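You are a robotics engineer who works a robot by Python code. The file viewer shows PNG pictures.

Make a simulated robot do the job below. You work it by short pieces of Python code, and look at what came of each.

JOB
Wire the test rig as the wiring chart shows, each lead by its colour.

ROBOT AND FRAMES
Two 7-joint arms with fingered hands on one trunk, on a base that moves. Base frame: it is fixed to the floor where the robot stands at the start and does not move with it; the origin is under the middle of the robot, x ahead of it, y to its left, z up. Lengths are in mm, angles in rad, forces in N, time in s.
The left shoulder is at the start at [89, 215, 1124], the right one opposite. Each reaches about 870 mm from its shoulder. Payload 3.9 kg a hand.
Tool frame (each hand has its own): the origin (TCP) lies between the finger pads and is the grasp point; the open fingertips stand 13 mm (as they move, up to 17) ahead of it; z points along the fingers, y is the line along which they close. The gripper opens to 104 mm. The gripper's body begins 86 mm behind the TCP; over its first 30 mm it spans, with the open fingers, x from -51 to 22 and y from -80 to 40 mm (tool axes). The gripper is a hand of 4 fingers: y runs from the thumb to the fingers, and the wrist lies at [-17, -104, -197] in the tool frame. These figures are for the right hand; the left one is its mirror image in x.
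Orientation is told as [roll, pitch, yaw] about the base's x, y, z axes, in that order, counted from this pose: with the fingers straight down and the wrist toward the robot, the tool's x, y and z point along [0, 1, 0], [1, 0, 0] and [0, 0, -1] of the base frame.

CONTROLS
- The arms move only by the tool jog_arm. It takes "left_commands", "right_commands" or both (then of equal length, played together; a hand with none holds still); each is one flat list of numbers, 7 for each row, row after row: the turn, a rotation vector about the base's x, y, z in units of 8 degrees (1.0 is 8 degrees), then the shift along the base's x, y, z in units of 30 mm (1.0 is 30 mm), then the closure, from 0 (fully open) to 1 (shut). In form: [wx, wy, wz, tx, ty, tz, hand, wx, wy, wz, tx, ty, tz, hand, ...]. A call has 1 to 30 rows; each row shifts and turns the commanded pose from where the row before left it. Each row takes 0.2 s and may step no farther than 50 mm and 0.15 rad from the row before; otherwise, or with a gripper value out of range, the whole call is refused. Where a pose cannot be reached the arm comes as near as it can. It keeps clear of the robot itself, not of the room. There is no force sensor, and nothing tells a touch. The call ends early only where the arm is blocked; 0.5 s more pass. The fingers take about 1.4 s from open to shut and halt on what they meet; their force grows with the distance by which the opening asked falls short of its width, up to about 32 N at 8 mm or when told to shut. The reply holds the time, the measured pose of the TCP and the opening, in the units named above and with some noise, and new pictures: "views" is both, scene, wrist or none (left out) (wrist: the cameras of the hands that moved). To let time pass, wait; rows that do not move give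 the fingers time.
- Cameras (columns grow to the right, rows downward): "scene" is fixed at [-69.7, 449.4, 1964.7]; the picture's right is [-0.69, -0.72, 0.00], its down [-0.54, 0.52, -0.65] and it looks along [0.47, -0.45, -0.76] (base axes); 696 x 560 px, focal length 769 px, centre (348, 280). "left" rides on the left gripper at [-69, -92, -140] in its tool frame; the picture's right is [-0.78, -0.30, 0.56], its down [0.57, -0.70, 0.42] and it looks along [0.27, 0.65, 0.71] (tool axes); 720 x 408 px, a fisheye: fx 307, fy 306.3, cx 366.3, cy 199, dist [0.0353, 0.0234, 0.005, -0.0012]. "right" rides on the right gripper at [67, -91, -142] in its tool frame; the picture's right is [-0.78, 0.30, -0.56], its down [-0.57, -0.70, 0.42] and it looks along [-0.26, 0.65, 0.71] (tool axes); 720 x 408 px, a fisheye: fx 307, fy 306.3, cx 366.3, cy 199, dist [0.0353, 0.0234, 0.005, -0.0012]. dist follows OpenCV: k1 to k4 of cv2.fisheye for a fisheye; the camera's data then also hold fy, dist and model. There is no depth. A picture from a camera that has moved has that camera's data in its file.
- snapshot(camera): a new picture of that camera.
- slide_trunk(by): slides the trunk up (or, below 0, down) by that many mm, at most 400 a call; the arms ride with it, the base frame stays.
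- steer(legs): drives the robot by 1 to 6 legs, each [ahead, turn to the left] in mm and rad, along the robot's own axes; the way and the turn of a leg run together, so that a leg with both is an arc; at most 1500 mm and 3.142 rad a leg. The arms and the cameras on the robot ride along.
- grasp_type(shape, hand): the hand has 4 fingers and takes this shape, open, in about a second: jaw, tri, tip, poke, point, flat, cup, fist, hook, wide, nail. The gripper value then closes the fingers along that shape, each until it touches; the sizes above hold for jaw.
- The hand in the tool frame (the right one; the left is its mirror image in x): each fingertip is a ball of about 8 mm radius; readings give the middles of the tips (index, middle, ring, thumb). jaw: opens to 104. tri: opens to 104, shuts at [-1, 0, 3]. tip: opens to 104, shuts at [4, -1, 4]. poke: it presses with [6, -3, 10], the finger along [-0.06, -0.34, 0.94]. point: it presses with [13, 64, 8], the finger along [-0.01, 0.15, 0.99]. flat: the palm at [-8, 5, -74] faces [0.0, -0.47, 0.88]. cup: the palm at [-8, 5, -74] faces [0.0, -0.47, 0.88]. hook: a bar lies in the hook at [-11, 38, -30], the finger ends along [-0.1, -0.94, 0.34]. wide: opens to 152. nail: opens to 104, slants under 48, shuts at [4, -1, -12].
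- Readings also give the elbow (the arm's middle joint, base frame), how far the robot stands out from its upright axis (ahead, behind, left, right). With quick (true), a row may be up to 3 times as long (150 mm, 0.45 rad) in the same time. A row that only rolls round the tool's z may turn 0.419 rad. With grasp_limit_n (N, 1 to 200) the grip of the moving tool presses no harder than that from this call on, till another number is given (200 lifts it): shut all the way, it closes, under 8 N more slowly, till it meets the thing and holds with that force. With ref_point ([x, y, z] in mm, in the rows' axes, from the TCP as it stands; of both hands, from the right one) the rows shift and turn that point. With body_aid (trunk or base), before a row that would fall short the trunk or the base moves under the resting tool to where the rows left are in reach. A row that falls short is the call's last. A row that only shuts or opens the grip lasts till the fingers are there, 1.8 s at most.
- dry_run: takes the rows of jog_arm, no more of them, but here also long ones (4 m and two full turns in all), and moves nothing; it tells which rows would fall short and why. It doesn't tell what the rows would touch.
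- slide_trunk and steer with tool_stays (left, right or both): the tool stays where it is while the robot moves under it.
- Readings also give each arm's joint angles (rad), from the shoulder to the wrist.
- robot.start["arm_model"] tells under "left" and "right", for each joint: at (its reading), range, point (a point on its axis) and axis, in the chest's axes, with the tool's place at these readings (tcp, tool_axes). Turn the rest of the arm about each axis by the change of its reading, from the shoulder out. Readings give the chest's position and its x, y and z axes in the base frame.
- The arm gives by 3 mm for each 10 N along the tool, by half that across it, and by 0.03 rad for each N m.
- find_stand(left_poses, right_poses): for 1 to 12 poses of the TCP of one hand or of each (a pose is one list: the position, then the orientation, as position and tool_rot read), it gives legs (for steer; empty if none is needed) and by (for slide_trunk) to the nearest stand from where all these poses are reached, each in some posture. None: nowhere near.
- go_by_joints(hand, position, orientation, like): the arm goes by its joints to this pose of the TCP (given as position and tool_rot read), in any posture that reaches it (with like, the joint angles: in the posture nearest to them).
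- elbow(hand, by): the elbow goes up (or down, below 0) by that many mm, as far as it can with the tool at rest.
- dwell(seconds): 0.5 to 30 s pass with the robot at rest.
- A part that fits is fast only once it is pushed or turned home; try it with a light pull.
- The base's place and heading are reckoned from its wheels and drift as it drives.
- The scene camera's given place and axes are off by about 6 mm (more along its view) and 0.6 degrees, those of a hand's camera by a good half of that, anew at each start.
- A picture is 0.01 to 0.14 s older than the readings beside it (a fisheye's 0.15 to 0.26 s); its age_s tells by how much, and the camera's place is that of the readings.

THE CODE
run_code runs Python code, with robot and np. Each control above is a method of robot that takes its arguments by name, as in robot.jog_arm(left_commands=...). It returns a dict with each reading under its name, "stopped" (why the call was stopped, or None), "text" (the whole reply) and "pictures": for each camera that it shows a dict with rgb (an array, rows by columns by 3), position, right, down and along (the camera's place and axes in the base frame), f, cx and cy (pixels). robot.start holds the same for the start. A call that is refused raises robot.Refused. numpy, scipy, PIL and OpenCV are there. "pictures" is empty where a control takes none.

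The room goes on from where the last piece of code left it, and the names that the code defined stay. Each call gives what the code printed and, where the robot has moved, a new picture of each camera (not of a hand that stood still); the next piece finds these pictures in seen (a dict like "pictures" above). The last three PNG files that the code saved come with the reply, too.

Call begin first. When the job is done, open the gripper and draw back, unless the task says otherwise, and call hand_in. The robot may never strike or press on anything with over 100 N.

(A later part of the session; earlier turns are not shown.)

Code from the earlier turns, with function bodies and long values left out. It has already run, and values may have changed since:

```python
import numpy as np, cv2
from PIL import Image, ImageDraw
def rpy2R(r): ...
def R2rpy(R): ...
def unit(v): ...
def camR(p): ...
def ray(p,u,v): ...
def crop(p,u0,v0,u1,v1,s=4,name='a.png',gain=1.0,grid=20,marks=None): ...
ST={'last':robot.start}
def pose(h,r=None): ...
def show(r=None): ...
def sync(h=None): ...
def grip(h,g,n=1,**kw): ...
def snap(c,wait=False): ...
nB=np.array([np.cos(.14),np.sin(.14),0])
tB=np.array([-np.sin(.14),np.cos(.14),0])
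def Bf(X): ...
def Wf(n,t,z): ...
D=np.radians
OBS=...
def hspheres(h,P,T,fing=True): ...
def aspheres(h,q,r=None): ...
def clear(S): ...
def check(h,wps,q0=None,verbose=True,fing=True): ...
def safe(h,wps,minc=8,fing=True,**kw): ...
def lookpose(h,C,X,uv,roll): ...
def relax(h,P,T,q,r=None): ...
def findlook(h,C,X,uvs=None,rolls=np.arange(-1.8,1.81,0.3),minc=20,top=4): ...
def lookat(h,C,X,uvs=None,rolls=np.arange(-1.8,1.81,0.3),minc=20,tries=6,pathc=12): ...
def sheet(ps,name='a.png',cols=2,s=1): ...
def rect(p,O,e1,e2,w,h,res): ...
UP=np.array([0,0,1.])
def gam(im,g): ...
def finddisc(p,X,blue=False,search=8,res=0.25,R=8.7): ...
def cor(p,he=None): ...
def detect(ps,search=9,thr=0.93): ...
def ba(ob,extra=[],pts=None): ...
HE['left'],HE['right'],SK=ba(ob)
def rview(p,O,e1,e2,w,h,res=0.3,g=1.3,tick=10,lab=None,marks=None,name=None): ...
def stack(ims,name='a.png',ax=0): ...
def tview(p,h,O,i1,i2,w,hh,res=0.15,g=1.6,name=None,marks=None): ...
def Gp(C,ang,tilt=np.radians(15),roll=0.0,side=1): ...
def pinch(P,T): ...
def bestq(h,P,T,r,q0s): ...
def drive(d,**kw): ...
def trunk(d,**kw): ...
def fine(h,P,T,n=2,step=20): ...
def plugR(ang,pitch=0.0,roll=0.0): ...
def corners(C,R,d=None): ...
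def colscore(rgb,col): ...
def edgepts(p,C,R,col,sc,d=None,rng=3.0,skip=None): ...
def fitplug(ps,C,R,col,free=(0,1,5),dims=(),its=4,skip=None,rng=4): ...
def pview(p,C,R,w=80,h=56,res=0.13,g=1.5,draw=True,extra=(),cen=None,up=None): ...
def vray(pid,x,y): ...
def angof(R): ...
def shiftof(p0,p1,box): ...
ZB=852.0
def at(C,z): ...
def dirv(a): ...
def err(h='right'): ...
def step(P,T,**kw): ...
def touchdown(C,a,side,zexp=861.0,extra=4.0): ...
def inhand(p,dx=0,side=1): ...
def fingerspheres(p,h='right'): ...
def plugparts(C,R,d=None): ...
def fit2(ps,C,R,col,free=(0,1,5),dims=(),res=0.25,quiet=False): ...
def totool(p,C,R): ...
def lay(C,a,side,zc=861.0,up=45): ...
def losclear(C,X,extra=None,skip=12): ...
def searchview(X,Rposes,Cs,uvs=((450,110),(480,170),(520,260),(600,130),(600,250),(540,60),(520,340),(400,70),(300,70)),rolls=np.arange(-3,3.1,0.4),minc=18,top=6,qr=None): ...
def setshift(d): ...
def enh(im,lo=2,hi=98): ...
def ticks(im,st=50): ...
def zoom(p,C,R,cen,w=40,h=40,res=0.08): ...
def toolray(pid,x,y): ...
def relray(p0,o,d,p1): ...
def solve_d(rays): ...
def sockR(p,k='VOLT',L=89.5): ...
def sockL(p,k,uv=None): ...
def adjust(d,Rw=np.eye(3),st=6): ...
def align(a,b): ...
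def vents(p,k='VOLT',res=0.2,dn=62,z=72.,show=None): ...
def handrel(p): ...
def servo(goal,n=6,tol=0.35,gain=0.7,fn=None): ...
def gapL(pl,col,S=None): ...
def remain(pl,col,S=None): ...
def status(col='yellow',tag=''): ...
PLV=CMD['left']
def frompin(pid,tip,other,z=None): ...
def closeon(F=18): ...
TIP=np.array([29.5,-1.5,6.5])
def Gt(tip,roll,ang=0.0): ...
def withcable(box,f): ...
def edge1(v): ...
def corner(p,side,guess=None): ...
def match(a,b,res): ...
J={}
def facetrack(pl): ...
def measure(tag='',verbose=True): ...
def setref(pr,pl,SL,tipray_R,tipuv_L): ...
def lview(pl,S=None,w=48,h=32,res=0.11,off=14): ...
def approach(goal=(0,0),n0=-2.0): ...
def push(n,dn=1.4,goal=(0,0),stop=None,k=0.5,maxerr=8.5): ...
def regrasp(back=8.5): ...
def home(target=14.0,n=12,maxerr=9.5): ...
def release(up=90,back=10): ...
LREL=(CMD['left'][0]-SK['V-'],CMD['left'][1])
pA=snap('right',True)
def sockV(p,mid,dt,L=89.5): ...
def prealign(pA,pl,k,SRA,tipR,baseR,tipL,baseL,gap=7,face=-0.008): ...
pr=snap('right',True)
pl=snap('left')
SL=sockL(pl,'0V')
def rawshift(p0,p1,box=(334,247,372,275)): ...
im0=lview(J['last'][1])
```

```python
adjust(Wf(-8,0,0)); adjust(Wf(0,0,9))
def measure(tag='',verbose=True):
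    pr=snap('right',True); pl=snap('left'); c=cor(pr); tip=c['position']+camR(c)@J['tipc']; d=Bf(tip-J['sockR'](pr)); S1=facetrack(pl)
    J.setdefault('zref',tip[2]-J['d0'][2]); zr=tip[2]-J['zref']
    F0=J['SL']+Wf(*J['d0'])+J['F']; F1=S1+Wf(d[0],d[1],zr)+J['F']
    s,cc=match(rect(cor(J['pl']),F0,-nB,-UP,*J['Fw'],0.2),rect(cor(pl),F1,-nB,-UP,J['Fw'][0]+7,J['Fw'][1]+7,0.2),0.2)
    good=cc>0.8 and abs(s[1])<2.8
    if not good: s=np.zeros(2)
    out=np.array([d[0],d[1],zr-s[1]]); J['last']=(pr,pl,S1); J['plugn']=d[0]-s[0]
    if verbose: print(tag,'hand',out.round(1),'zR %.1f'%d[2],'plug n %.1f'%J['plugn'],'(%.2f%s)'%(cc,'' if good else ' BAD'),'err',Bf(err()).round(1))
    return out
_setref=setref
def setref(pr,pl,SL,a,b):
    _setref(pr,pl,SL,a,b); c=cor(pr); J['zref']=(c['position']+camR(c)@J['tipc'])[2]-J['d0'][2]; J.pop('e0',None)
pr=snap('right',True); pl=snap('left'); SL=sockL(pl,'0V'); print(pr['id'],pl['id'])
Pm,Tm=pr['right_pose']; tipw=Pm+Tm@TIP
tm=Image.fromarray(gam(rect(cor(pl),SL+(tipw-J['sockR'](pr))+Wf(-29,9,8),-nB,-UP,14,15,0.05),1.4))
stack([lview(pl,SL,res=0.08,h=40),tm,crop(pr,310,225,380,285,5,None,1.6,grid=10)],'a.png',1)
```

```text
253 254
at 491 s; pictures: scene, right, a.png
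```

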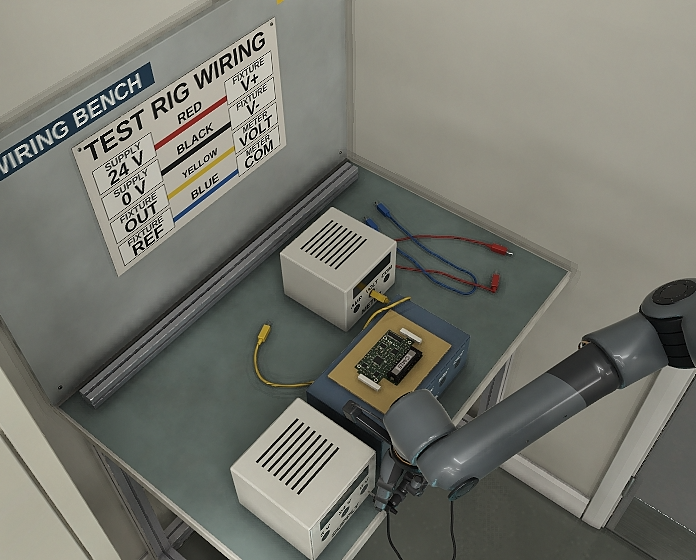

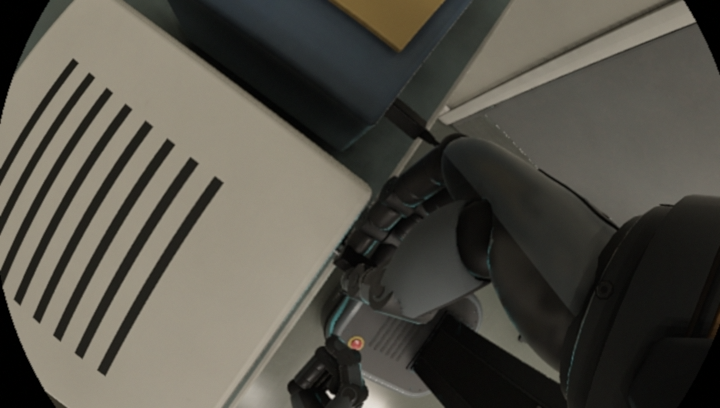

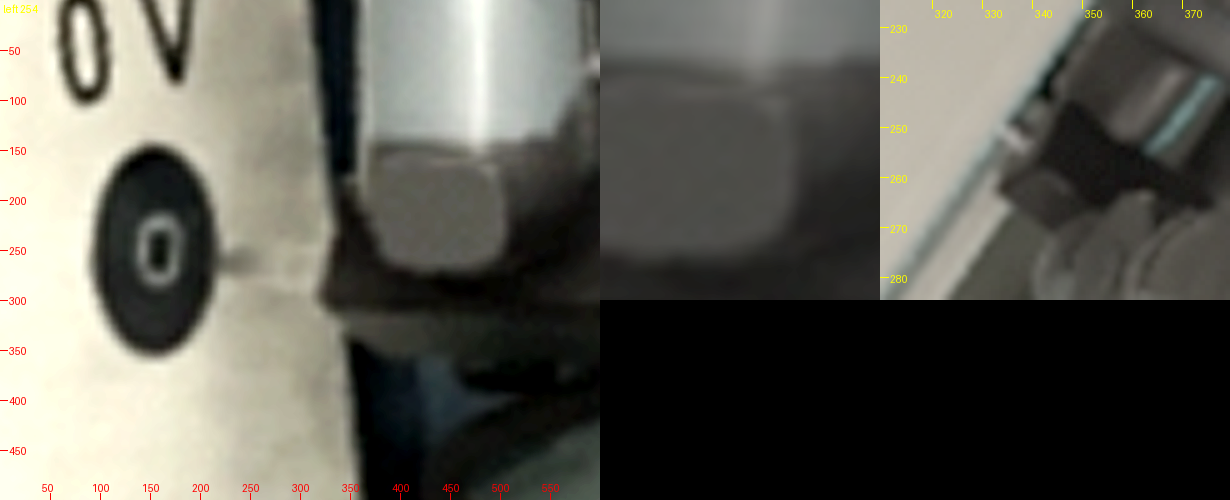

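```python
J['F']=Wf(-27.5,9,8); J['Fw']=(14,15)
setref(pr,pl,SL,relray(pA,*toolray(pA['id'],342,256)[:2],pr),vray(254,209,264))
approach(); im0=lview(J['last'][1]); push(4,maxerr=3.5)
if J['plugn']>1.8: push(7,stop=7.0,maxerr=5.5)
stack([im0,lview(J['last'][1])],'a.png',1)
```

```text
tip from socket [-4.73 -0.81 -1.26] res [-0.15  0.26 -0.03 -0.42]
a0 hand [-4.7 -0.8 -1.3] zR -1.3 plug n -4.7 (1.00) err [-1.5 -2.3 -2.4]
a1 hand [-2.2 -0.2 -0.1] zR 0.0 plug n -2.1 (0.99) err [-1.4 -1.  -3. ]
p0 hand [-1.2  0.3  0.7] zR 0.9 plug n -0.9 (0.99) err [-0.5 -0.2 -2. ]
p1 hand [0.3 0.1 0.6] zR 0.6 plug n 0.6 (0.99) err [-1.1 -1.1 -1.7]
p2 hand [ 1.8 -0.1  0.4] zR 0.5 plug n 2.1 (0.99) err [-2.1 -1.6 -0.9]
p3 hand [2.8 0.2 0.3] zR 0.5 plug n 3.2 (0.99) err [-1.8 -0.  -0.9]
p0 hand [ 3.9 -0.   0.3] zR 0.4 plug n 4.2 (0.99) err [-2.5 -0.5 -0.3]
p1 hand [4.8 0.4 0.2] zR 0.4 plug n 5.0 (0.99) err [-2.2 -0.4 -1.1]
p2 hand [4.9 0.3 0.2] zR 0.4 plug n 5.1 (0.99) err [-3.4 -0.2 -1. ]
p3 hand [6.  0.3 0. ] zR 0.1 plug n 6.0 (0.99) err [-4.5 -0.3 -0.6]
p4 hand [ 8.7  0.3 -0.1] zR -1.6 plug n 8.3 (0.99) err [-2.4 -1.   0. ]
at 503 s; pictures: scene, right, a.png
```

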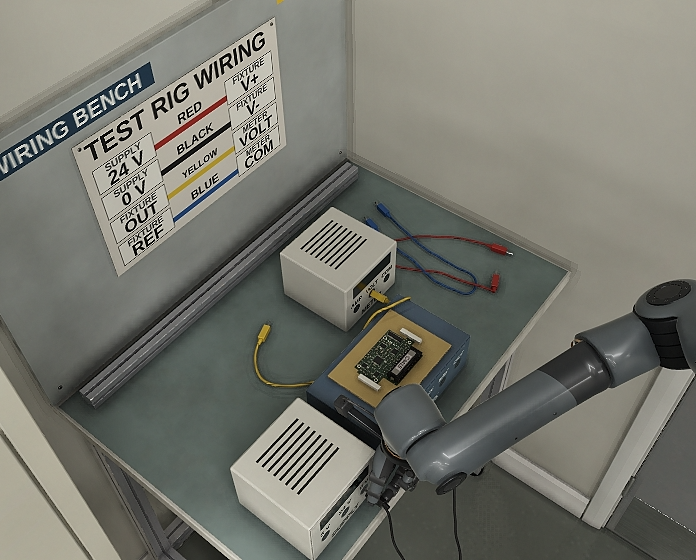

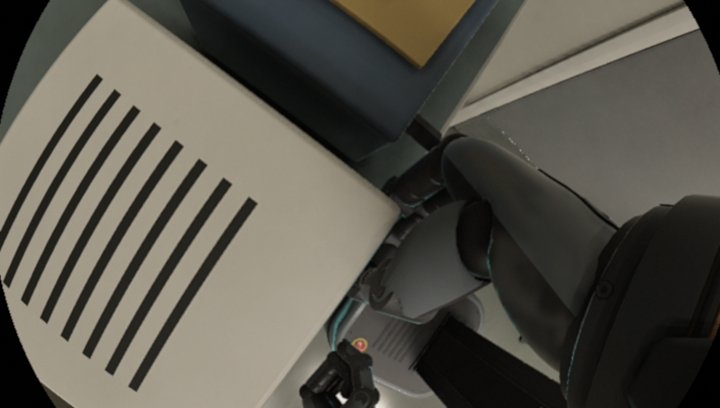

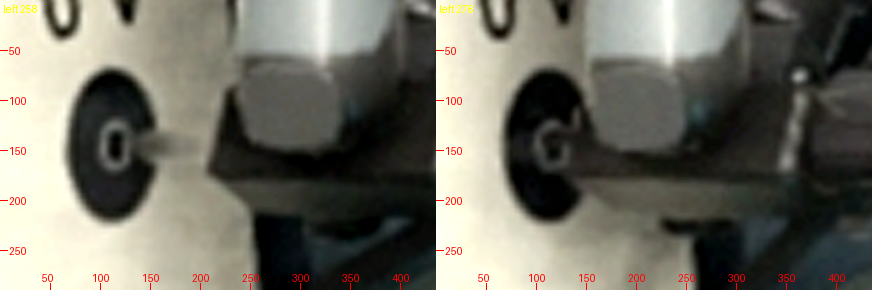

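```python
regrasp(); im0=lview(J['last'][1]); ok=home()
stack([im0,lview(J['last'][1])],'a.png',1)
```

```text
eased hand [8.2 0.2 0.1] zR -0.1 plug n 8.3 (0.99) err [-1.8 -1.   0.1]
right grip 1.0 w 4.8 tips [[8.7, 11.8, 3.1], [-11.2, 9.0, 4.4], [-29.7, -4.5, -64.4], [0.2, -13.3, 2.8]]
right grip 0.81 w 18.5 tips [[8.6, 17.5, 4.5], [-11.0, 17.2, 3.9], [-30.5, -7.2, -53.8], [-0.2, -19.2, 2.4]]
open [ 0.4  2.3 -1.2]
open [ 0.5  2.5 -1.1]
right grip 1.0 w 2.6 tips [[8.2, 11.0, 4.6], [-10.6, 5.9, 5.6], [-30.5, -7.2, -53.8], [-0.4, -15.1, 3.8]]
right grip 1.0 w 2.6 tips [[8.2, 11.0, 4.6], [-10.9, 6.5, 5.6], [-29.4, -7.1, -60.4], [0.3, -13.6, 3.2]]
regripped; plug is ahead of the hand reading by 9.2 [-1.   2.4 -1.4]
h0 hand [-0.7  2.2 -1.7] zR -1.6 plug n -1.1 (1.00) err [-2.6 -1.3 -0.5]
h1 hand [-0.4  1.9 -1.5] zR -1.4 plug n -0.9 (1.00) err [-3.1 -1.1 -0.8]
h2 hand [ 0.2  2.9 -1.9] zR -1.7 plug n -0.4 (1.00) err [-5.4 -2.  -0.5]
h3 hand [ 0.5  2.5 -1.6] zR -1.5 plug n -0.2 (1.00) err [-6.7 -1.5 -0.5]
h4 hand [ 1.3  2.6 -2.1] zR -1.9 plug n 0.5 (1.00) err [-7.1 -1.  -2.8]
h5 hand [ 2.1  2.6 -2.2] zR -2.2 plug n 0.9 (0.99) err [-7.5 -0.3 -1.4]
h6 hand [ 4.7  2.8 -1.6] zR -1.7 plug n 3.7 (0.99) err [-6.4 -2.8 -2.6]
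h7 hand [ 5.2  2.7 -1.3] zR -1.4 plug n 3.9 (0.99) err [-7.6 -2.8 -2.2]
h8 hand [ 6.2  2.7 -1.6] zR -1.7 plug n 4.9 (0.99) err [-7.3 -2.6 -1.2]
h9 hand [ 6.3  2.5 -1.8] zR -1.7 plug n 5.1 (0.99) err [-8.6 -2.6 -1.4]
h10 hand [ 6.4  2.6 -2.1] zR -1.9 plug n 5.0 (0.99) err [-9.9 -3.3 -1.7]
bottomed at 14.2, push 8.5
at 521 s; pictures: scene, right, a.png
```

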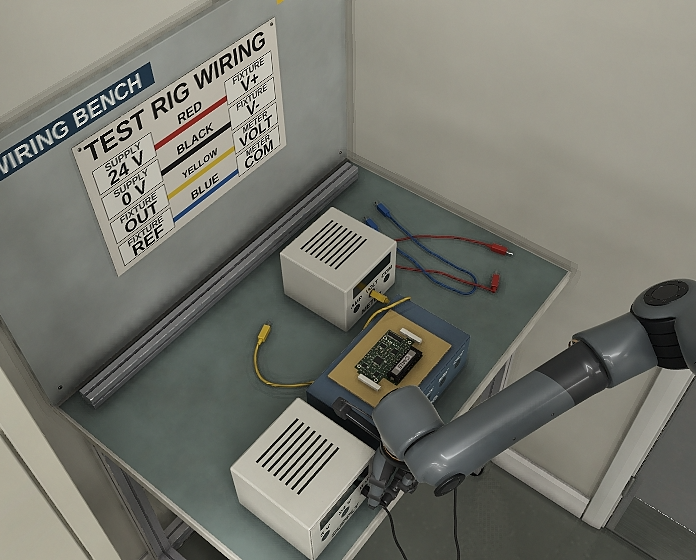

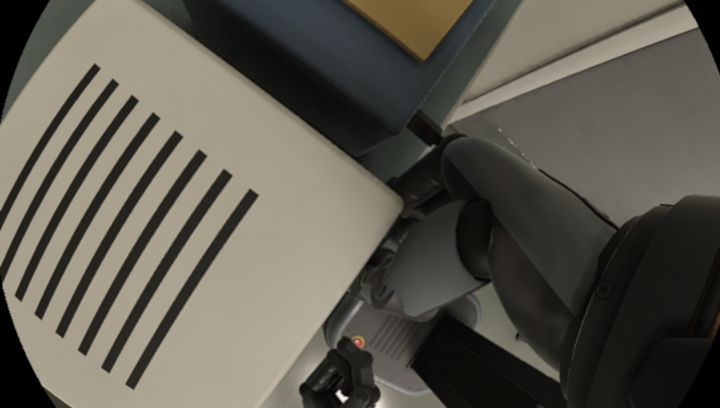

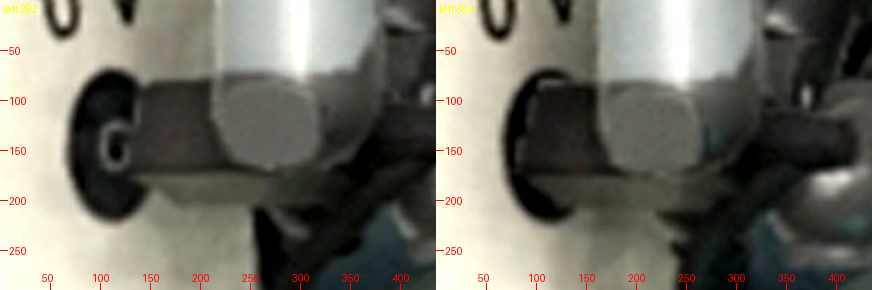

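```python
import inspect
release()
```

```text
relaxed hand [ 5.8  3.  -1.5] zR -1.2 plug n 4.6 (0.99) err [-2.1 -2.9 -1.1]
pull hand [ 5.4  2.9 -1.4] zR -0.9 plug n 4.5 (0.99) err [-2.  -2.8 -0.6]
right grip 1.0 w 0.1 tips [[7.5, 12.5, 4.7], [-11.0, 7.9, 6.0], [-30.3, -3.9, -64.8], [-1.1, -13.2, 3.2]]
right grip 0.79 w 23.1 tips [[8.1, 19.0, 3.8], [-10.6, 19.1, 4.0], [-31.0, -7.2, -54.0], [0.1, -20.6, 3.2]]
at 529 s; pictures: scene, right
```

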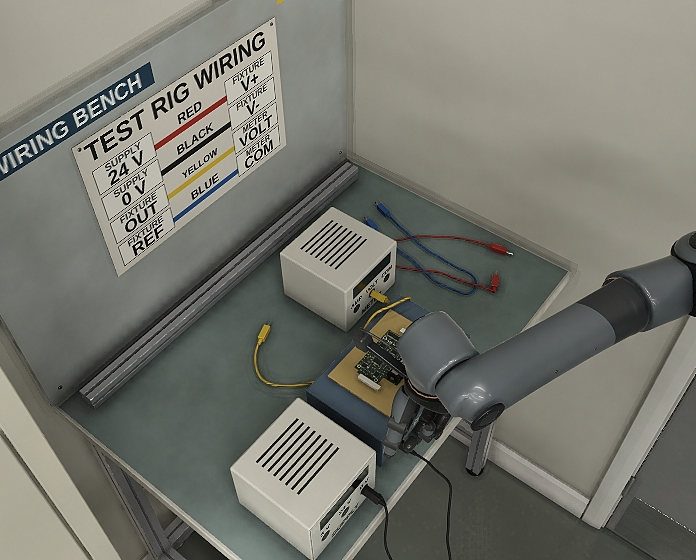

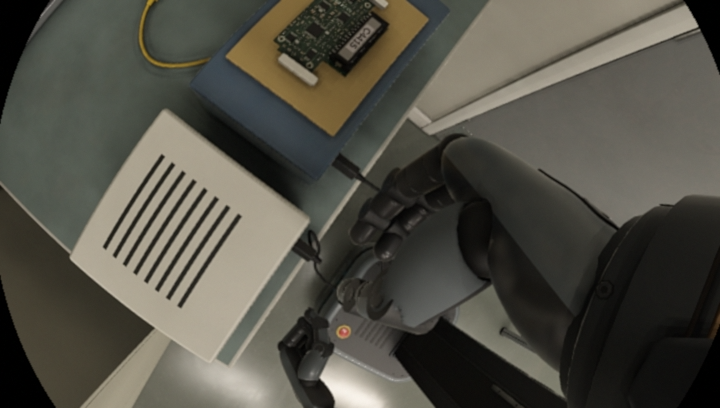

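```python
pl=snap('left')
from PIL import Image
Image.fromarray(pl['rgb']).resize((1440,816),Image.LANCZOS).save('/tmp/l.png')
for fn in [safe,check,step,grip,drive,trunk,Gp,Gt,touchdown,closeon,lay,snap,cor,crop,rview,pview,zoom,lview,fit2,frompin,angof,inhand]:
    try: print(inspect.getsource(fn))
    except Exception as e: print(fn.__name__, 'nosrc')
```

```text
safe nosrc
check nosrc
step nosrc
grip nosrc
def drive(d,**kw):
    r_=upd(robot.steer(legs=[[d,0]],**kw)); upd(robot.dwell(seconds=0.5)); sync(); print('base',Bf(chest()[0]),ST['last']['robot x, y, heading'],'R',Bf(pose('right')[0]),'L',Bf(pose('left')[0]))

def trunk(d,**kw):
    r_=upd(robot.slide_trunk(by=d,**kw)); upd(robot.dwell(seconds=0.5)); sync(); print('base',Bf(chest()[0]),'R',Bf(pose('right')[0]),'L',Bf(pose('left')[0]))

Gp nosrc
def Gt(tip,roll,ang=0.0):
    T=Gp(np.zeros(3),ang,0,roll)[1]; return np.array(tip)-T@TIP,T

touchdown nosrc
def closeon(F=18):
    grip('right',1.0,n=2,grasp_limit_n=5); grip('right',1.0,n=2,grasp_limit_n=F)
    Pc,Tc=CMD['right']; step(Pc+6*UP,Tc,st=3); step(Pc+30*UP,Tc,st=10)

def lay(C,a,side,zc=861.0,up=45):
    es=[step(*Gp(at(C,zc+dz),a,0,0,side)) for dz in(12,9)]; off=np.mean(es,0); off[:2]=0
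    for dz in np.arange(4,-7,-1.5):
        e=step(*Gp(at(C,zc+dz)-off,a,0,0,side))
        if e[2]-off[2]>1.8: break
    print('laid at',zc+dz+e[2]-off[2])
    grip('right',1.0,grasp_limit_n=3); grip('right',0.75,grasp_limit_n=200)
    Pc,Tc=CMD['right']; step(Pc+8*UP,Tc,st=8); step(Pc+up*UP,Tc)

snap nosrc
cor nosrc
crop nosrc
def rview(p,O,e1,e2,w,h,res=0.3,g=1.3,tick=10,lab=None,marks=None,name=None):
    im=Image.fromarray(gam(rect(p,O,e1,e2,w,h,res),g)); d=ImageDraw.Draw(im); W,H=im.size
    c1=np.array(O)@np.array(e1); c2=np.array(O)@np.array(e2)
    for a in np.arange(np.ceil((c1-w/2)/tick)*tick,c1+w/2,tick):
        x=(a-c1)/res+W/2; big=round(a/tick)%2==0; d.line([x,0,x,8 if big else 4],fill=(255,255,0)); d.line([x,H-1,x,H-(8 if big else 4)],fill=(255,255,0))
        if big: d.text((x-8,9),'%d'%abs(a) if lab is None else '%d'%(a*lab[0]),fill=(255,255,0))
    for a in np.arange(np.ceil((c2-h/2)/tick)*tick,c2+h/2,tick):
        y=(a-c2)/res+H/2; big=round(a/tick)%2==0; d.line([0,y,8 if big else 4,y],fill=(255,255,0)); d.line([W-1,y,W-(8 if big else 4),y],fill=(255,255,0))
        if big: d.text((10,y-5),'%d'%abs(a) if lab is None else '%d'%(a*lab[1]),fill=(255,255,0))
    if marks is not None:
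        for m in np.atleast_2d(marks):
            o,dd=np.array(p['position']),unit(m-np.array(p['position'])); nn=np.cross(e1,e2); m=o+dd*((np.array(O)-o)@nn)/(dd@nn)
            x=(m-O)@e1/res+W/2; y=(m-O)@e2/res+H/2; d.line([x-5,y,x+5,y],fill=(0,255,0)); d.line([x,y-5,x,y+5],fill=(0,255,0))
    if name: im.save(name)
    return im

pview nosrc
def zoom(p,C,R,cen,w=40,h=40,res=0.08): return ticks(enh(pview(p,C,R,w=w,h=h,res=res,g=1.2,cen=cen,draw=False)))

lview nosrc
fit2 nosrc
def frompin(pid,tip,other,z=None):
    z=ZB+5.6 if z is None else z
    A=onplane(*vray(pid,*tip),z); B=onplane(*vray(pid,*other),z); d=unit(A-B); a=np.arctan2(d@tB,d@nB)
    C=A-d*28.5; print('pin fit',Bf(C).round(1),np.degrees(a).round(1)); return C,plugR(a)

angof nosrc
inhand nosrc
at 529 s; pictures: l.png
```

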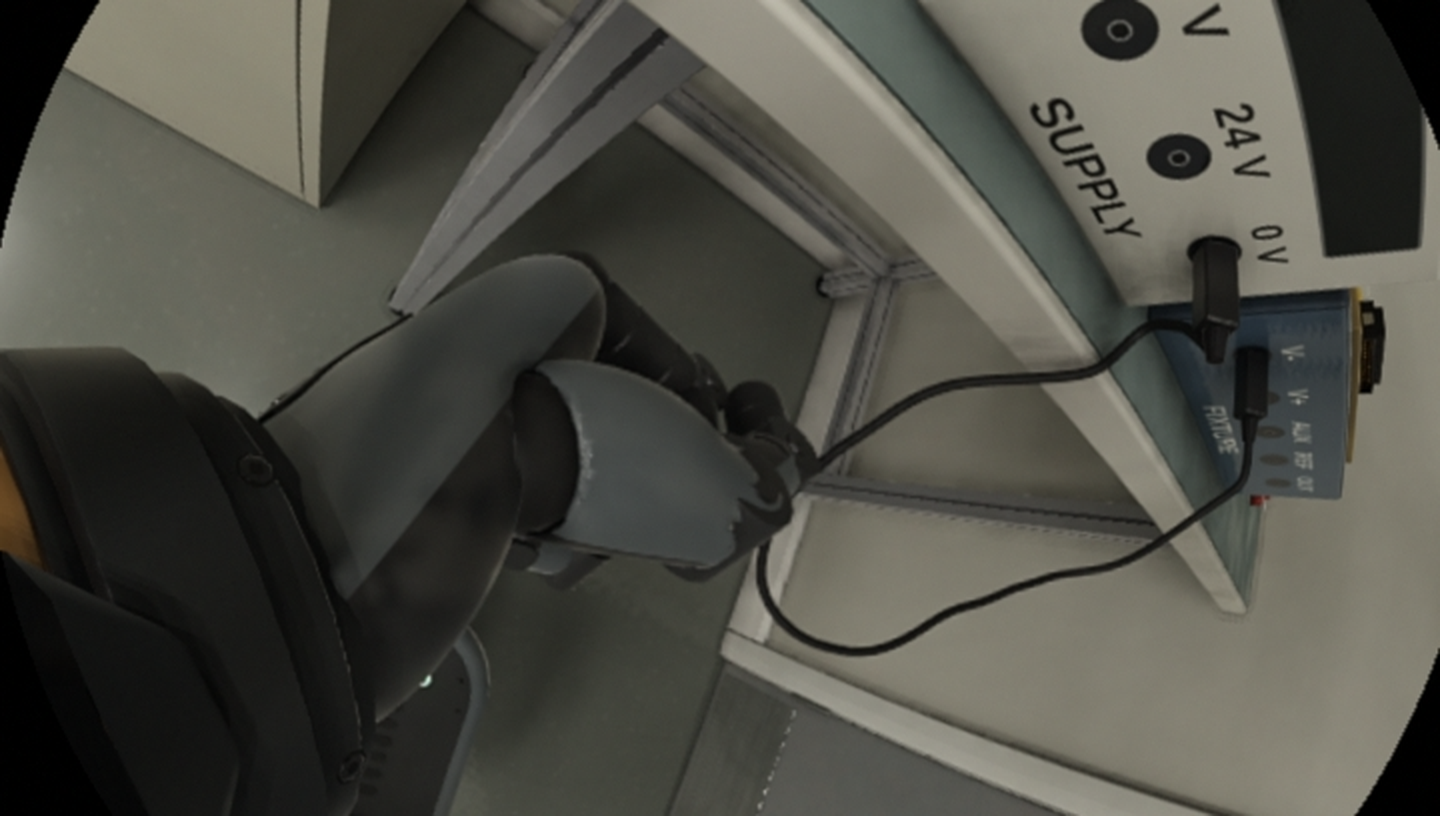

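```python
import types
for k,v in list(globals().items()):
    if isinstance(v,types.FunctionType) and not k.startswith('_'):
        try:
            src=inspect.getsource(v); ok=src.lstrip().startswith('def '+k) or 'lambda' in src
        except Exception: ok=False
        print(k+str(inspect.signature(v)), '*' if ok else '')
print(SK); print(OBS); print(LREL); print(PLV)
print(show('right'),show('left'))
```

```text
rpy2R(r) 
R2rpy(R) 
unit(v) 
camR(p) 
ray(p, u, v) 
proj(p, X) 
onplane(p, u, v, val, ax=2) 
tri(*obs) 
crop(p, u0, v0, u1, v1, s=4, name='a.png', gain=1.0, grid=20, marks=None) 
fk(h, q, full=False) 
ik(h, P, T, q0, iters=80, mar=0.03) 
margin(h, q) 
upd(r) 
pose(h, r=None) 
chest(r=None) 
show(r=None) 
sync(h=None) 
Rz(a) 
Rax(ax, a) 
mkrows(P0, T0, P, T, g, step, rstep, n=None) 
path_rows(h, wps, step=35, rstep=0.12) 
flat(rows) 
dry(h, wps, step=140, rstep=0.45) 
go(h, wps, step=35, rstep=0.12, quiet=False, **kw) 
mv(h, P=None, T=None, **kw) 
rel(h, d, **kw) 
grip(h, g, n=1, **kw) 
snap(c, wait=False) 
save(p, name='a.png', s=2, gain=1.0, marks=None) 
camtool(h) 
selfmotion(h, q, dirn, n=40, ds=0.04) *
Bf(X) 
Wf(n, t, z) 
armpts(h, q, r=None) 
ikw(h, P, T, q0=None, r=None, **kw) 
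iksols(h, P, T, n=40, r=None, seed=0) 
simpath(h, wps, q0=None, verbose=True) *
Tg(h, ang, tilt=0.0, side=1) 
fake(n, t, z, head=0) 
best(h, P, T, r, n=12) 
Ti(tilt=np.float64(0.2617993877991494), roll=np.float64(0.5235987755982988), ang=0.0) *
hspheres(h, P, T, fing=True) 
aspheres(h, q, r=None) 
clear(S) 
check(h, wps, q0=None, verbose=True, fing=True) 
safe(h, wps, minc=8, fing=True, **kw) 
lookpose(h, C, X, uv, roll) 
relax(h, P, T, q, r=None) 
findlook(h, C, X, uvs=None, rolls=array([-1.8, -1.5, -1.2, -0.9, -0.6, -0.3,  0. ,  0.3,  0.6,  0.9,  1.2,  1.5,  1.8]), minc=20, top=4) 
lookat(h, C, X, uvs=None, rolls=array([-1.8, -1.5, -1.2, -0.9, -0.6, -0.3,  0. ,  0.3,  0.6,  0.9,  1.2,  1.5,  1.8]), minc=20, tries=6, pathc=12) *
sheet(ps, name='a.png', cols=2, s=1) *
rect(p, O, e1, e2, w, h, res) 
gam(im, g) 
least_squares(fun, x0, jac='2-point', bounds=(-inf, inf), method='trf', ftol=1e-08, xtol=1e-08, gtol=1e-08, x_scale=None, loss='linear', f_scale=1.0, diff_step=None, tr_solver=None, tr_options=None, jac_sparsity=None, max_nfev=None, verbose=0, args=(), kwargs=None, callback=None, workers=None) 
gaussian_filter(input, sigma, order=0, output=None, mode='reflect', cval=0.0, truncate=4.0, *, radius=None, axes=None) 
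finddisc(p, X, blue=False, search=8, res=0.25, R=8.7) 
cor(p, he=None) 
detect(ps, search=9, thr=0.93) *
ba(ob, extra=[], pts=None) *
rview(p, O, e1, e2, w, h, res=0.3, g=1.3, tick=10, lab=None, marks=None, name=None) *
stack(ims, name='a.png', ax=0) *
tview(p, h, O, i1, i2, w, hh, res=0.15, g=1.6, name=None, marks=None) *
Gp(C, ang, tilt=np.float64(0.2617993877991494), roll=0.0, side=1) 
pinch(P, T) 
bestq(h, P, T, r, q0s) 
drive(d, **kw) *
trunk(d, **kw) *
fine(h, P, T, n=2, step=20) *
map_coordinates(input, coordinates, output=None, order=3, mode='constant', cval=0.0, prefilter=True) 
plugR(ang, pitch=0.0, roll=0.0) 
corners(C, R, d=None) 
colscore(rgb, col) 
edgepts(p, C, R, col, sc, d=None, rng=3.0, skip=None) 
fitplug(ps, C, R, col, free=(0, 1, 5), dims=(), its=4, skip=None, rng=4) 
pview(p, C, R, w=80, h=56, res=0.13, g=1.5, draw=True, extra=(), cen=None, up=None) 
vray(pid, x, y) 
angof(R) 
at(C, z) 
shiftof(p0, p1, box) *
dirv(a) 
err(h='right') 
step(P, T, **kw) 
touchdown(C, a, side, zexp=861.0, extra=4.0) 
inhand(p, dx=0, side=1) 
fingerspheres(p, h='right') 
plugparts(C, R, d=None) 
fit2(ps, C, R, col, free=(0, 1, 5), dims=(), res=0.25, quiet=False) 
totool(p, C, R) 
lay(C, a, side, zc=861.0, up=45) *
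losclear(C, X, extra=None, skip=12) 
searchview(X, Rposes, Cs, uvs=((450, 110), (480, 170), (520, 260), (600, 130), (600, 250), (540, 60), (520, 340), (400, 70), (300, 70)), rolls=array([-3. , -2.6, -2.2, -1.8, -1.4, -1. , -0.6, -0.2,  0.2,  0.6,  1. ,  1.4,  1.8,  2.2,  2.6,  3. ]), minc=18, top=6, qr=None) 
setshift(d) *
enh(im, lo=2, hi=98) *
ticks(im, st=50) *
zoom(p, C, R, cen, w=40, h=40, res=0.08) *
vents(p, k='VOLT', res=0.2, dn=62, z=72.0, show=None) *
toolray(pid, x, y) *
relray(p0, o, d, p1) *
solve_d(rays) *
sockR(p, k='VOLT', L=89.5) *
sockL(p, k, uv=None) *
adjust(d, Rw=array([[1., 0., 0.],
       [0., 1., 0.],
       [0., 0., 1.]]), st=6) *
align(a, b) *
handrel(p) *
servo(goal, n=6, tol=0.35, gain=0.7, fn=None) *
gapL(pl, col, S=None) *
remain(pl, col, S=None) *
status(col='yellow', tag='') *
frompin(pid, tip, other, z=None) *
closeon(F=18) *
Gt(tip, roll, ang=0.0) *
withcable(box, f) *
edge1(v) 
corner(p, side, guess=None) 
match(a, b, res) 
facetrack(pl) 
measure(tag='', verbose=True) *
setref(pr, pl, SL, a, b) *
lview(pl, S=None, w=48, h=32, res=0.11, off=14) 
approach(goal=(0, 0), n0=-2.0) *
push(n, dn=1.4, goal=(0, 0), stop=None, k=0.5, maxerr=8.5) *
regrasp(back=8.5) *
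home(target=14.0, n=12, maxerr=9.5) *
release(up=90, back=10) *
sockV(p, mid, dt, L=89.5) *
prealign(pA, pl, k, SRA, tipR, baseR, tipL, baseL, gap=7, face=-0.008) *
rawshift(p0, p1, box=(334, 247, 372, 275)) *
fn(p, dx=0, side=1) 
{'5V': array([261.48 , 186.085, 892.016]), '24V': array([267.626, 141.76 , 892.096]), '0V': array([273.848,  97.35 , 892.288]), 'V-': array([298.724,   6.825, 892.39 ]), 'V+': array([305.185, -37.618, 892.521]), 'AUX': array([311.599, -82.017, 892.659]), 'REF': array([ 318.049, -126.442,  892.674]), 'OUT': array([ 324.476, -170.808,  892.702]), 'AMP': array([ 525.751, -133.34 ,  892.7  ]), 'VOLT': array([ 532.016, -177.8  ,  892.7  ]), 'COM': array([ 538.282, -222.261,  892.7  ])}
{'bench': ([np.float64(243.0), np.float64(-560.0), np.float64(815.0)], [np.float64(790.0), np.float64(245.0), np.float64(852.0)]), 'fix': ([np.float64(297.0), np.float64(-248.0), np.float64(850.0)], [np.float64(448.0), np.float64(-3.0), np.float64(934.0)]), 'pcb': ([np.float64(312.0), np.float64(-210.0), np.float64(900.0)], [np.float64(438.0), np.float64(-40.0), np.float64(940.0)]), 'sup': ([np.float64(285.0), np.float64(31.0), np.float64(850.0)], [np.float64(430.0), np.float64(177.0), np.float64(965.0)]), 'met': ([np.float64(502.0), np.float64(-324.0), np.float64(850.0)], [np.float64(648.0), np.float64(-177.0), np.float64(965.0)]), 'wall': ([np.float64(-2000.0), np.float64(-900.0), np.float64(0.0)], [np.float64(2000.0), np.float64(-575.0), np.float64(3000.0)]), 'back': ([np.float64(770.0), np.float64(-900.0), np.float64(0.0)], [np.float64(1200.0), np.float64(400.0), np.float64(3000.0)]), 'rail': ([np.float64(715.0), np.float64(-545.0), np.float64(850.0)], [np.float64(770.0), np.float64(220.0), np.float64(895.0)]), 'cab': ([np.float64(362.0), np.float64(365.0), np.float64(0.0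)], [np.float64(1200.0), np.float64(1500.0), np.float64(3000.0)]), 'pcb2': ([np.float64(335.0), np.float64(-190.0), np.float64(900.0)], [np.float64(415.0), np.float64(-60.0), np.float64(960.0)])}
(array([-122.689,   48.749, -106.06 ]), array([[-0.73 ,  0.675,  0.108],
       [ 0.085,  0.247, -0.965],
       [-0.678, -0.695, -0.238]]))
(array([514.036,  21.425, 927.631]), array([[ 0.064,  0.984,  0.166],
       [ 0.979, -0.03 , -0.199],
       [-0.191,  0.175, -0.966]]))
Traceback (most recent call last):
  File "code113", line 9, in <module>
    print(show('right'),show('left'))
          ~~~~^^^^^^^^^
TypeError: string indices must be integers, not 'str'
at 529 s; pictures: none, as the robot has not moved
```

```python
sync(); show()
for h in ['left','right']:
    P,T=pose(h); print(h,Bf(P),R2rpy(T) if False else T.round(2))
print(ST['last'].keys())
P,T=pose('left')
print(check('left',[(Wf(130,200,810),T),(Wf(130,260,960),T)]))
```

```text
left [151.2, 143.9, 783.8] [-1.229, 0.766, 0.349] w 0.0 fist q [0.005, 0.389, -0.841, 1.159, -1.267, 0.286, -2.793] elb [-199.1, 449.8, 1082.5]
right [246.2, 64.5, 1030.0] [0.068, 0.575, -1.385] w 22.8 tri q [0.763, 1.033, -1.023, 2.166, 1.086, -1.595, 2.766] elb [53.5, -270.4, 1264.5]
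t 528.8 base [-251.5, 125.1, 0.127] chest [-253.8, 127.0, 1356.5]
left [169.801 121.393 783.8  ] [[-0.73  0.68  0.1 ]
 [ 0.09  0.25 -0.96]
 [-0.68 -0.69 -0.24]]
right [ 252.792   29.513 1030.   ] [[ 0.99  0.16 -0.03]
 [ 0.15 -0.82  0.55]
 [ 0.06 -0.54 -0.84]]
dict_keys(['stopped', 'text', 'time', 'left_position', 'left_tool_rot', 'left_grip_width', 'left_shape', 'left_fingertips', 'left_joint angles', 'left_elbow', 'right_position', 'right_tool_rot', 'right_grip_width', 'right_shape', 'right_fingertips', 'right_joint angles', 'right_elbow', "right joints allow a turn about the tool's z of", 'trunk travel left (down, up)', 'robot x, y, heading', 'stands out', 'chest position', 'chest axes', 'pictures'])
chk [130. 200. 810.] hand (39.8, 'bench', 6) arm (132.7, 'bench', 14) other 219 e 0.000 q [-0.17  0.61 -0.76  1.41 -1.23  0.35 -2.82]
chk [130. 260. 960.] hand (67.7, 'bench', 17) arm (201.1, 'bench', 14) other 239 e 0.000 q [-0.2   1.15 -0.7   1.94 -1.27  0.3  -2.37]
[[ 39.8   132.7   219.071   0.   ]
 [ 67.7   201.1   239.204   0.   ]]
at 529 s; pictures: none, as the robot has not moved
```

```python
P,T=pose('left')
Tp=rpy2R([0,-0.3,-0.5])
safe('left',[(Wf(130,200,810),T),(Wf(130,260,960),T),(Wf(170,300,1100),Tp)])
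Pr,Tr=pose('right')
safe('right',[(Pr+60*UP,Tr),(Wf(300,-150,1120),Tr)])
show()
```

```text
chk [130. 200. 810.] hand (39.8, 'bench', 6) arm (132.7, 'bench', 14) other 219 e 0.000 q [-0.17  0.61 -0.76  1.41 -1.23  0.35 -2.82]
chk [130. 260. 960.] hand (67.7, 'bench', 17) arm (201.1, 'bench', 14) other 239 e 0.000 q [-0.2   1.15 -0.7   1.94 -1.27  0.3  -2.37]
chk [ 170.  300. 1100.] hand (127.7, 'bench', 13) arm (240.6, 'cab', 14) other 204 e 0.001 q [ 0.15  1.74 -0.42  2.46 -2.29  0.4  -2.41]
left at [ 125.4  319.9 1103.2] err [-1.074 -0.887  3.2  ] rerr [ 0.003 -0.    -0.001] w 0.0 q [0.141, 1.747, -0.417, 2.466, -2.283, 0.396, -2.41]
chk [ 252.   30. 1090.] hand (77.5, 'sup', 19) arm (223.1, 'wall', 4) other 210 e 0.000 q [ 0.83  1.07 -0.92  2.23  1.22 -1.69  2.78]
chk [ 300. -150. 1120.] hand (112.7, 'sup', 19) arm (172.7, 'wall', 4) other 241 e 0.000 q [ 0.72  1.41 -0.74  2.02  1.41 -1.55  2.3 ]
right at [ 317.  -106.7 1118.8] err [-0.996 -0.031 -1.2  ] rerr [ 0.001  0.001 -0.   ] w 22.8 q [0.709, 1.41, -0.728, 2.018, 1.405, -1.55, 2.299]
left [125.7, 320.3, 1102.8] [0.0, -0.299, -0.502] w 0.0 fist q [0.141, 1.745, -0.417, 2.464, -2.283, 0.398, -2.41] elb [-212.9, 642.7, 1399.9]
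right [317.0, -106.7, 1118.8] [0.067, 0.576, -1.386] w 22.8 tri q [0.709, 1.41, -0.728, 2.018, 1.405, -1.55, 2.299] elb [1.6, -330.8, 1342.1]
t 536.2 base [-251.5, 125.1, 0.127] chest [-253.4, 126.9, 1357.9]
at 536 s; pictures: scene, right, left
```

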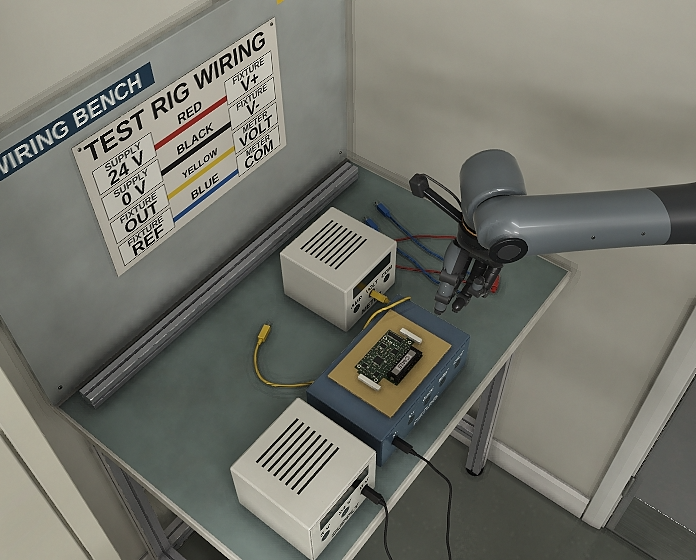

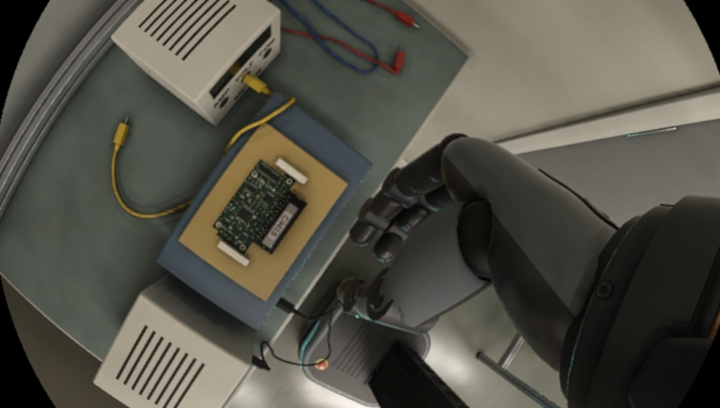

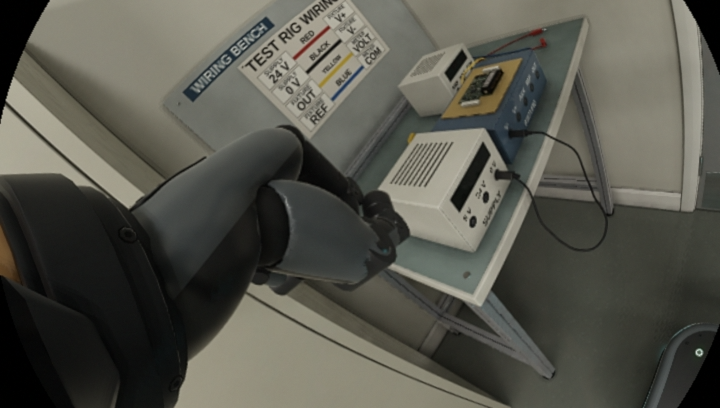

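```python
trunk(-90,tool_stays='both')
drive(130)
show()
setshift([3,2.5,-1])
P,T=Gp(Wf(400,-400,1010),D*0 if False else 0.0,0,0)
print(check('right',[(P,T)]))
```

```text
base [-234.206  162.572 1267.8  ] R [ 298.952 -149.58  1118.5  ] L [ 170.422  300.66  1103.7  ]
base [-100.189  159.744 1268.2  ] [-121.4, 143.5, 0.122] R [ 431.913 -154.886 1118.9  ] L [ 303.181  297.504 1103.6  ]
left [258.7, 336.9, 1103.6] [-0.001, -0.298, -0.504] w 0.0 fist q [0.218, 2.255, -0.305, 2.491, -1.614, 0.099, -2.641] elb [-97.8, 600.9, 1449.3]
right [449.3, -93.1, 1118.9] [0.069, 0.573, -1.389] w 22.8 tri q [0.862, 1.471, -0.663, 2.012, 1.573, -1.696, 2.292] elb [138.1, -316.0, 1286.2]
t 540.7 base [-121.4, 143.5, 0.122] chest [-121.5, 144.2, 1268.2]
chk [ 401. -400. 1013.] hand (107.1, 'met', 19) arm (154.8, 'wall', 4) other 406 e 0.000 q [ 0.63  1.61 -0.92  1.84  0.98 -1.52  2.07]
[[107.1   154.8   406.239   0.   ]]
at 541 s; pictures: scene, right, left
```

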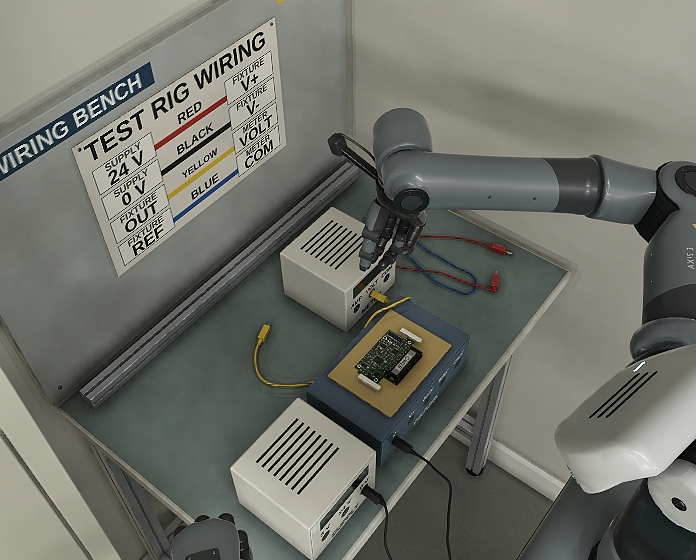

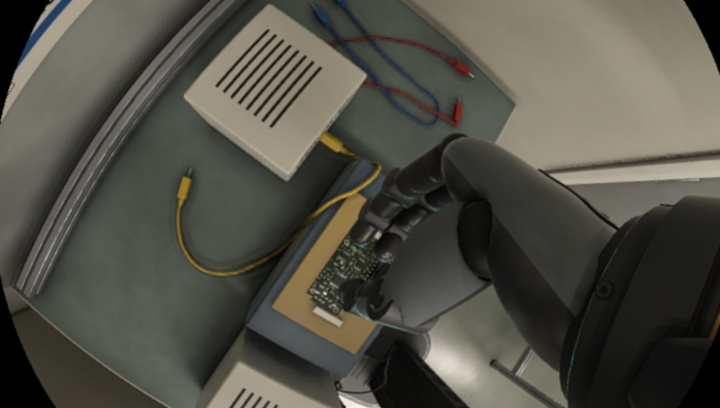

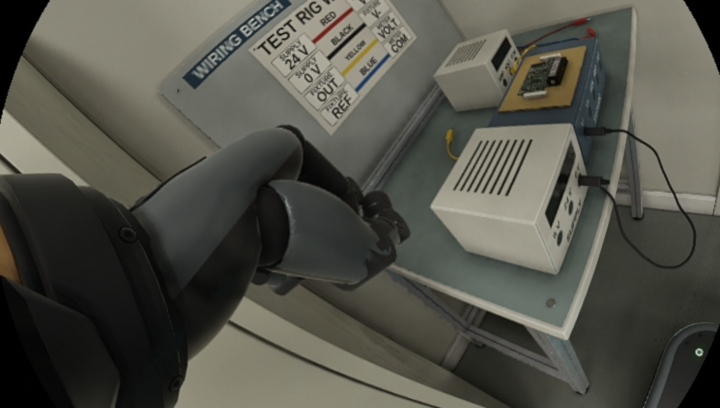

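```python
Tp=rpy2R([0,-0.3,-0.5])
safe('left',[(Wf(290,220,1090),Tp)])
P,T=Gp(Wf(410,-420,990),0.0,0,0)
safe('right',[(Wf(420,-300,1100),T),(P,T)])
p=snap('right',True)
rview(cor(p),Wf(500,-420,ZB+3),-tB,-nB,300,400,res=0.33,name='/tmp/a.png')
```

```text
chk [ 290.  220. 1090.] hand (63.9, 'cab', 3) arm (130.0, 'cab', 14) other 330 e 0.001 q [-1.07  2.2   1.18  2.48 -2.23  0.56 -1.94]
left at [ 258.3  258.1 1090.8] err [ 1.837 -0.215  0.8  ] rerr [0.004 0.003 0.004] w 0.0 q [-0.656, 2.334, 0.843, 2.506, -2.281, 0.49, -1.691]
chk [ 420. -300. 1100.] hand (135.2, 'pcb2', 20) arm (164.8, 'wall', 4) other 329 e 0.000 q [ 0.87  1.53 -0.89  1.98  1.09 -1.86  2.16]
chk [ 411. -420.  993.] hand (103.5, 'wall', 11) arm (156.5, 'wall', 4) other 333 e 0.000 q [ 0.66  1.57 -0.99  1.74  0.96 -1.46  2.04]
right at [ 464.8 -356.4  993. ] err [-0.688  2.152 -0.3  ] rerr [0.004 0.004 0.002] w 22.8 q [0.67, 1.581, -0.997, 1.747, 0.97, -1.461, 2.042]
at 546 s; pictures: scene, right, left, a.png
```

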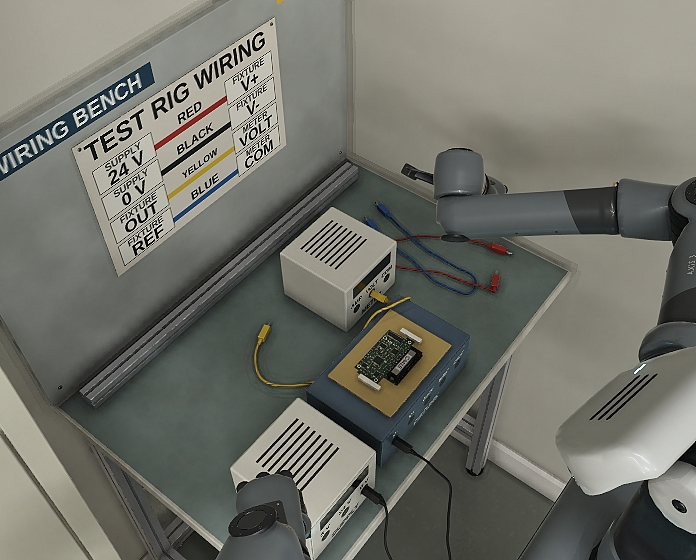

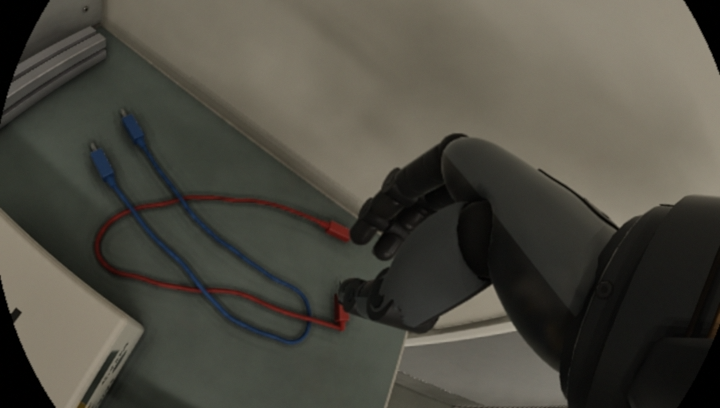

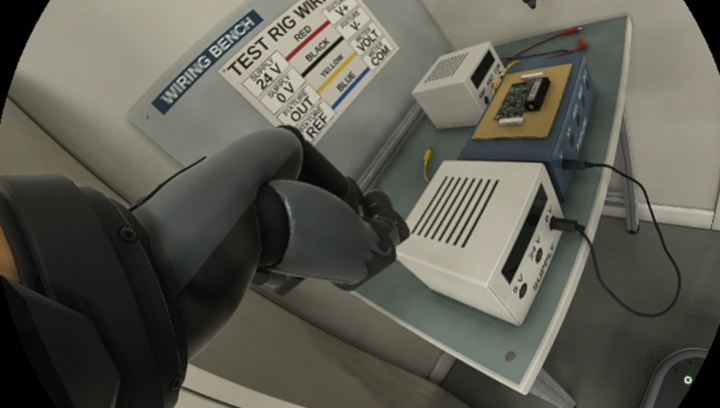

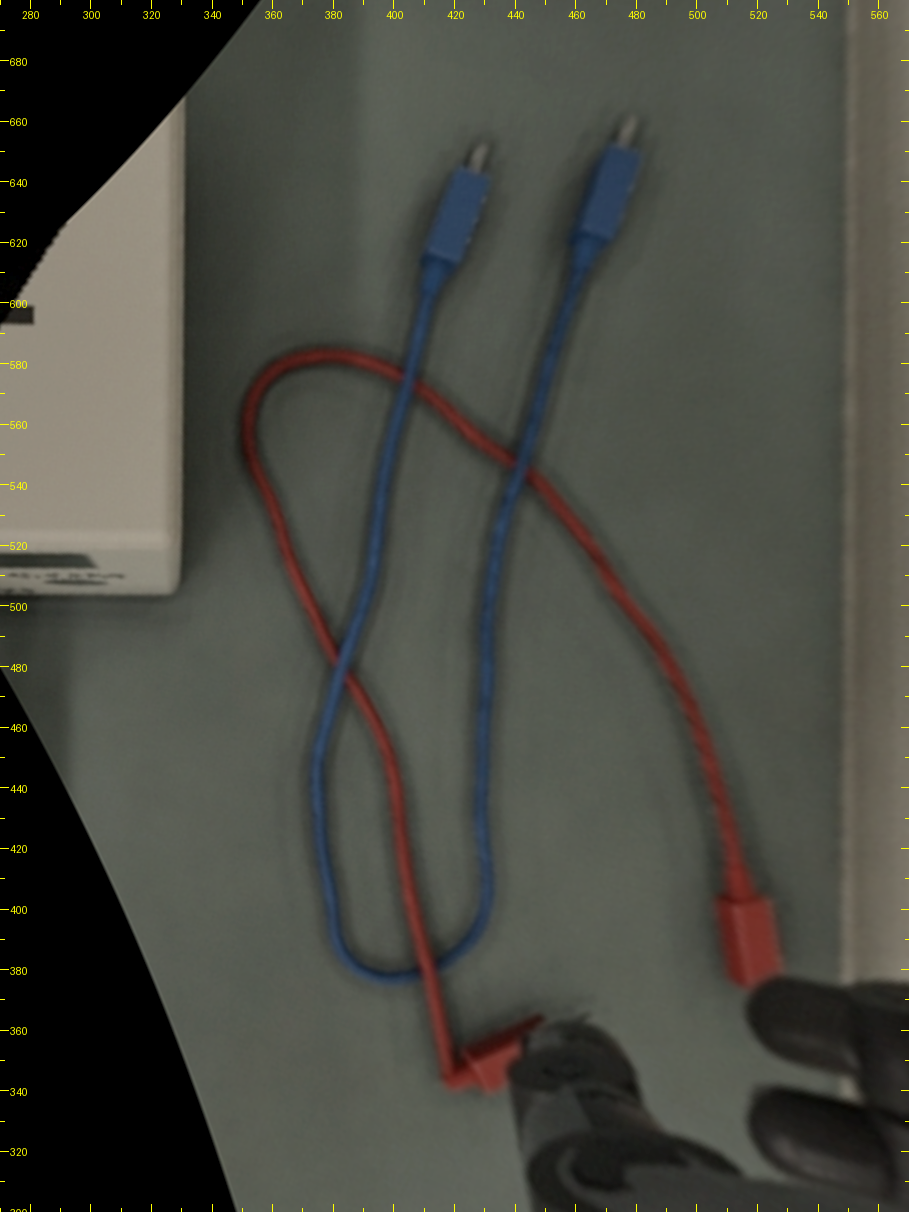

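```python
P,T=Gp(Wf(310,-400,990),0.0,0,0)
safe('right',[(P,T)])
p2=snap('right',True)
rview(cor(p2),Wf(390,-460,ZB+6),-tB,-nB,200,160,res=0.22,name='/tmp/a.png')
q0=np.array(ST['last']['right_joint angles'])
def feas(C,angs,side,r=None):
    out=[]
    for a in angs:
        P,T=Gp(C,D(a),0,0,side)
        try:
            res=bestq('right',P,T,r if r is not None else ST['last'],[q0])
        except Exception as e: res=str(e)
        out.append((a,res)); print(side,a,res)
feas(Wf(355,-440,860),[-75,-60,-45,-30,-15],1)
feas(Wf(355,-440,860),[-75,-45,-15,0,15],-1)
print(robot.start['arm_model']['right'])
```

```text
chk [ 311. -400.  993.] hand (107.5, 'wall', 11) arm (153.1, 'wall', 4) other 338 e 0.000 q [ 0.49  1.94 -1.02  2.14  1.02 -1.3   2.25]
right at [ 363.9 -351.   994.3] err [0.225 1.702 1.   ] rerr [0.004 0.004 0.002] w 22.8 q [0.478, 1.946, -1.004, 2.149, 1.025, -1.297, 2.25]
1 -75 (np.float64(0.23953001351879744), array([ 1.336,  1.022, -2.301,  0.906,  2.17 , -1.4  ,  2.762]))
1 -60 (np.float64(0.2765679602848956), array([ 0.694,  1.183, -1.059,  1.158,  1.218, -1.722,  2.725]))
1 -45 (np.float64(0.38964444064827886), array([ 0.687,  1.285, -1.153,  1.335,  1.158, -1.606,  2.612]))
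1 -30 (np.float64(0.5157304069182871), array([ 0.64 ,  1.369, -1.175,  1.482,  1.047, -1.491,  2.486]))
1 -15 (np.float64(0.6441663185459827), array([ 0.592,  1.451, -1.198,  1.598,  0.931, -1.351,  2.358]))
-1 -75 (np.float64(1.0966958935491322), array([-0.035,  1.458, -0.599,  1.132, -0.585,  0.608,  1.795]))
-1 -45 (np.float64(0.8627895528034359), array([ 0.664,  1.473, -1.631,  0.898, -0.006,  0.982,  1.101]))
-1 -15 (np.float64(0.14266129964101593), array([ 0.839,  1.088, -2.423,  0.259,  0.484,  1.55 ,  0.686]))
-1 0 None
-1 15 None
{'at': [0.08674, 1.31441, 0.95819, 2.0745, 1.5413, -2.0101, 0.33441], 'range': [[-1.15192, 2.96706], [-0.40143, 2.56563], [-2.56563, 2.56563], [0.03491, 2.51327], [-2.86234, 2.86234], [-2.00713, 2.00713], [-3.00197, 3.00197]], 'point': [[69.8, -153.4, 0.1], [71.6, -222.8, 0.2], [75.6, -306.7, -21.6], [100.1, -508.2, -47.6], [155.2, -503.7, 51.0], [270.3, -493.0, 261.1], [303.4, -493.0, 217.2]], 'axis': [[0.0, -0.9553, 0.2957], [-0.9962, -0.0256, -0.083], [0.0458, -0.9667, -0.2516], [-0.8574, -0.1673, 0.4867], [0.4268, 0.2973, 0.8541], [0.2621, -0.9445, 0.1978], [0.6019, -0.0002, -0.7986]], 'slides': [False, False, False, False, False, False, False], 'tcp': [374.7, -476.2, 64.6], 'tool_axes': [[0.0, 1.0, -0.0002], [1.0, 0.0, 0.0001], [0.0001, -0.0002, -1.0]]}
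at 548 s; pictures: scene, right, a.png
```

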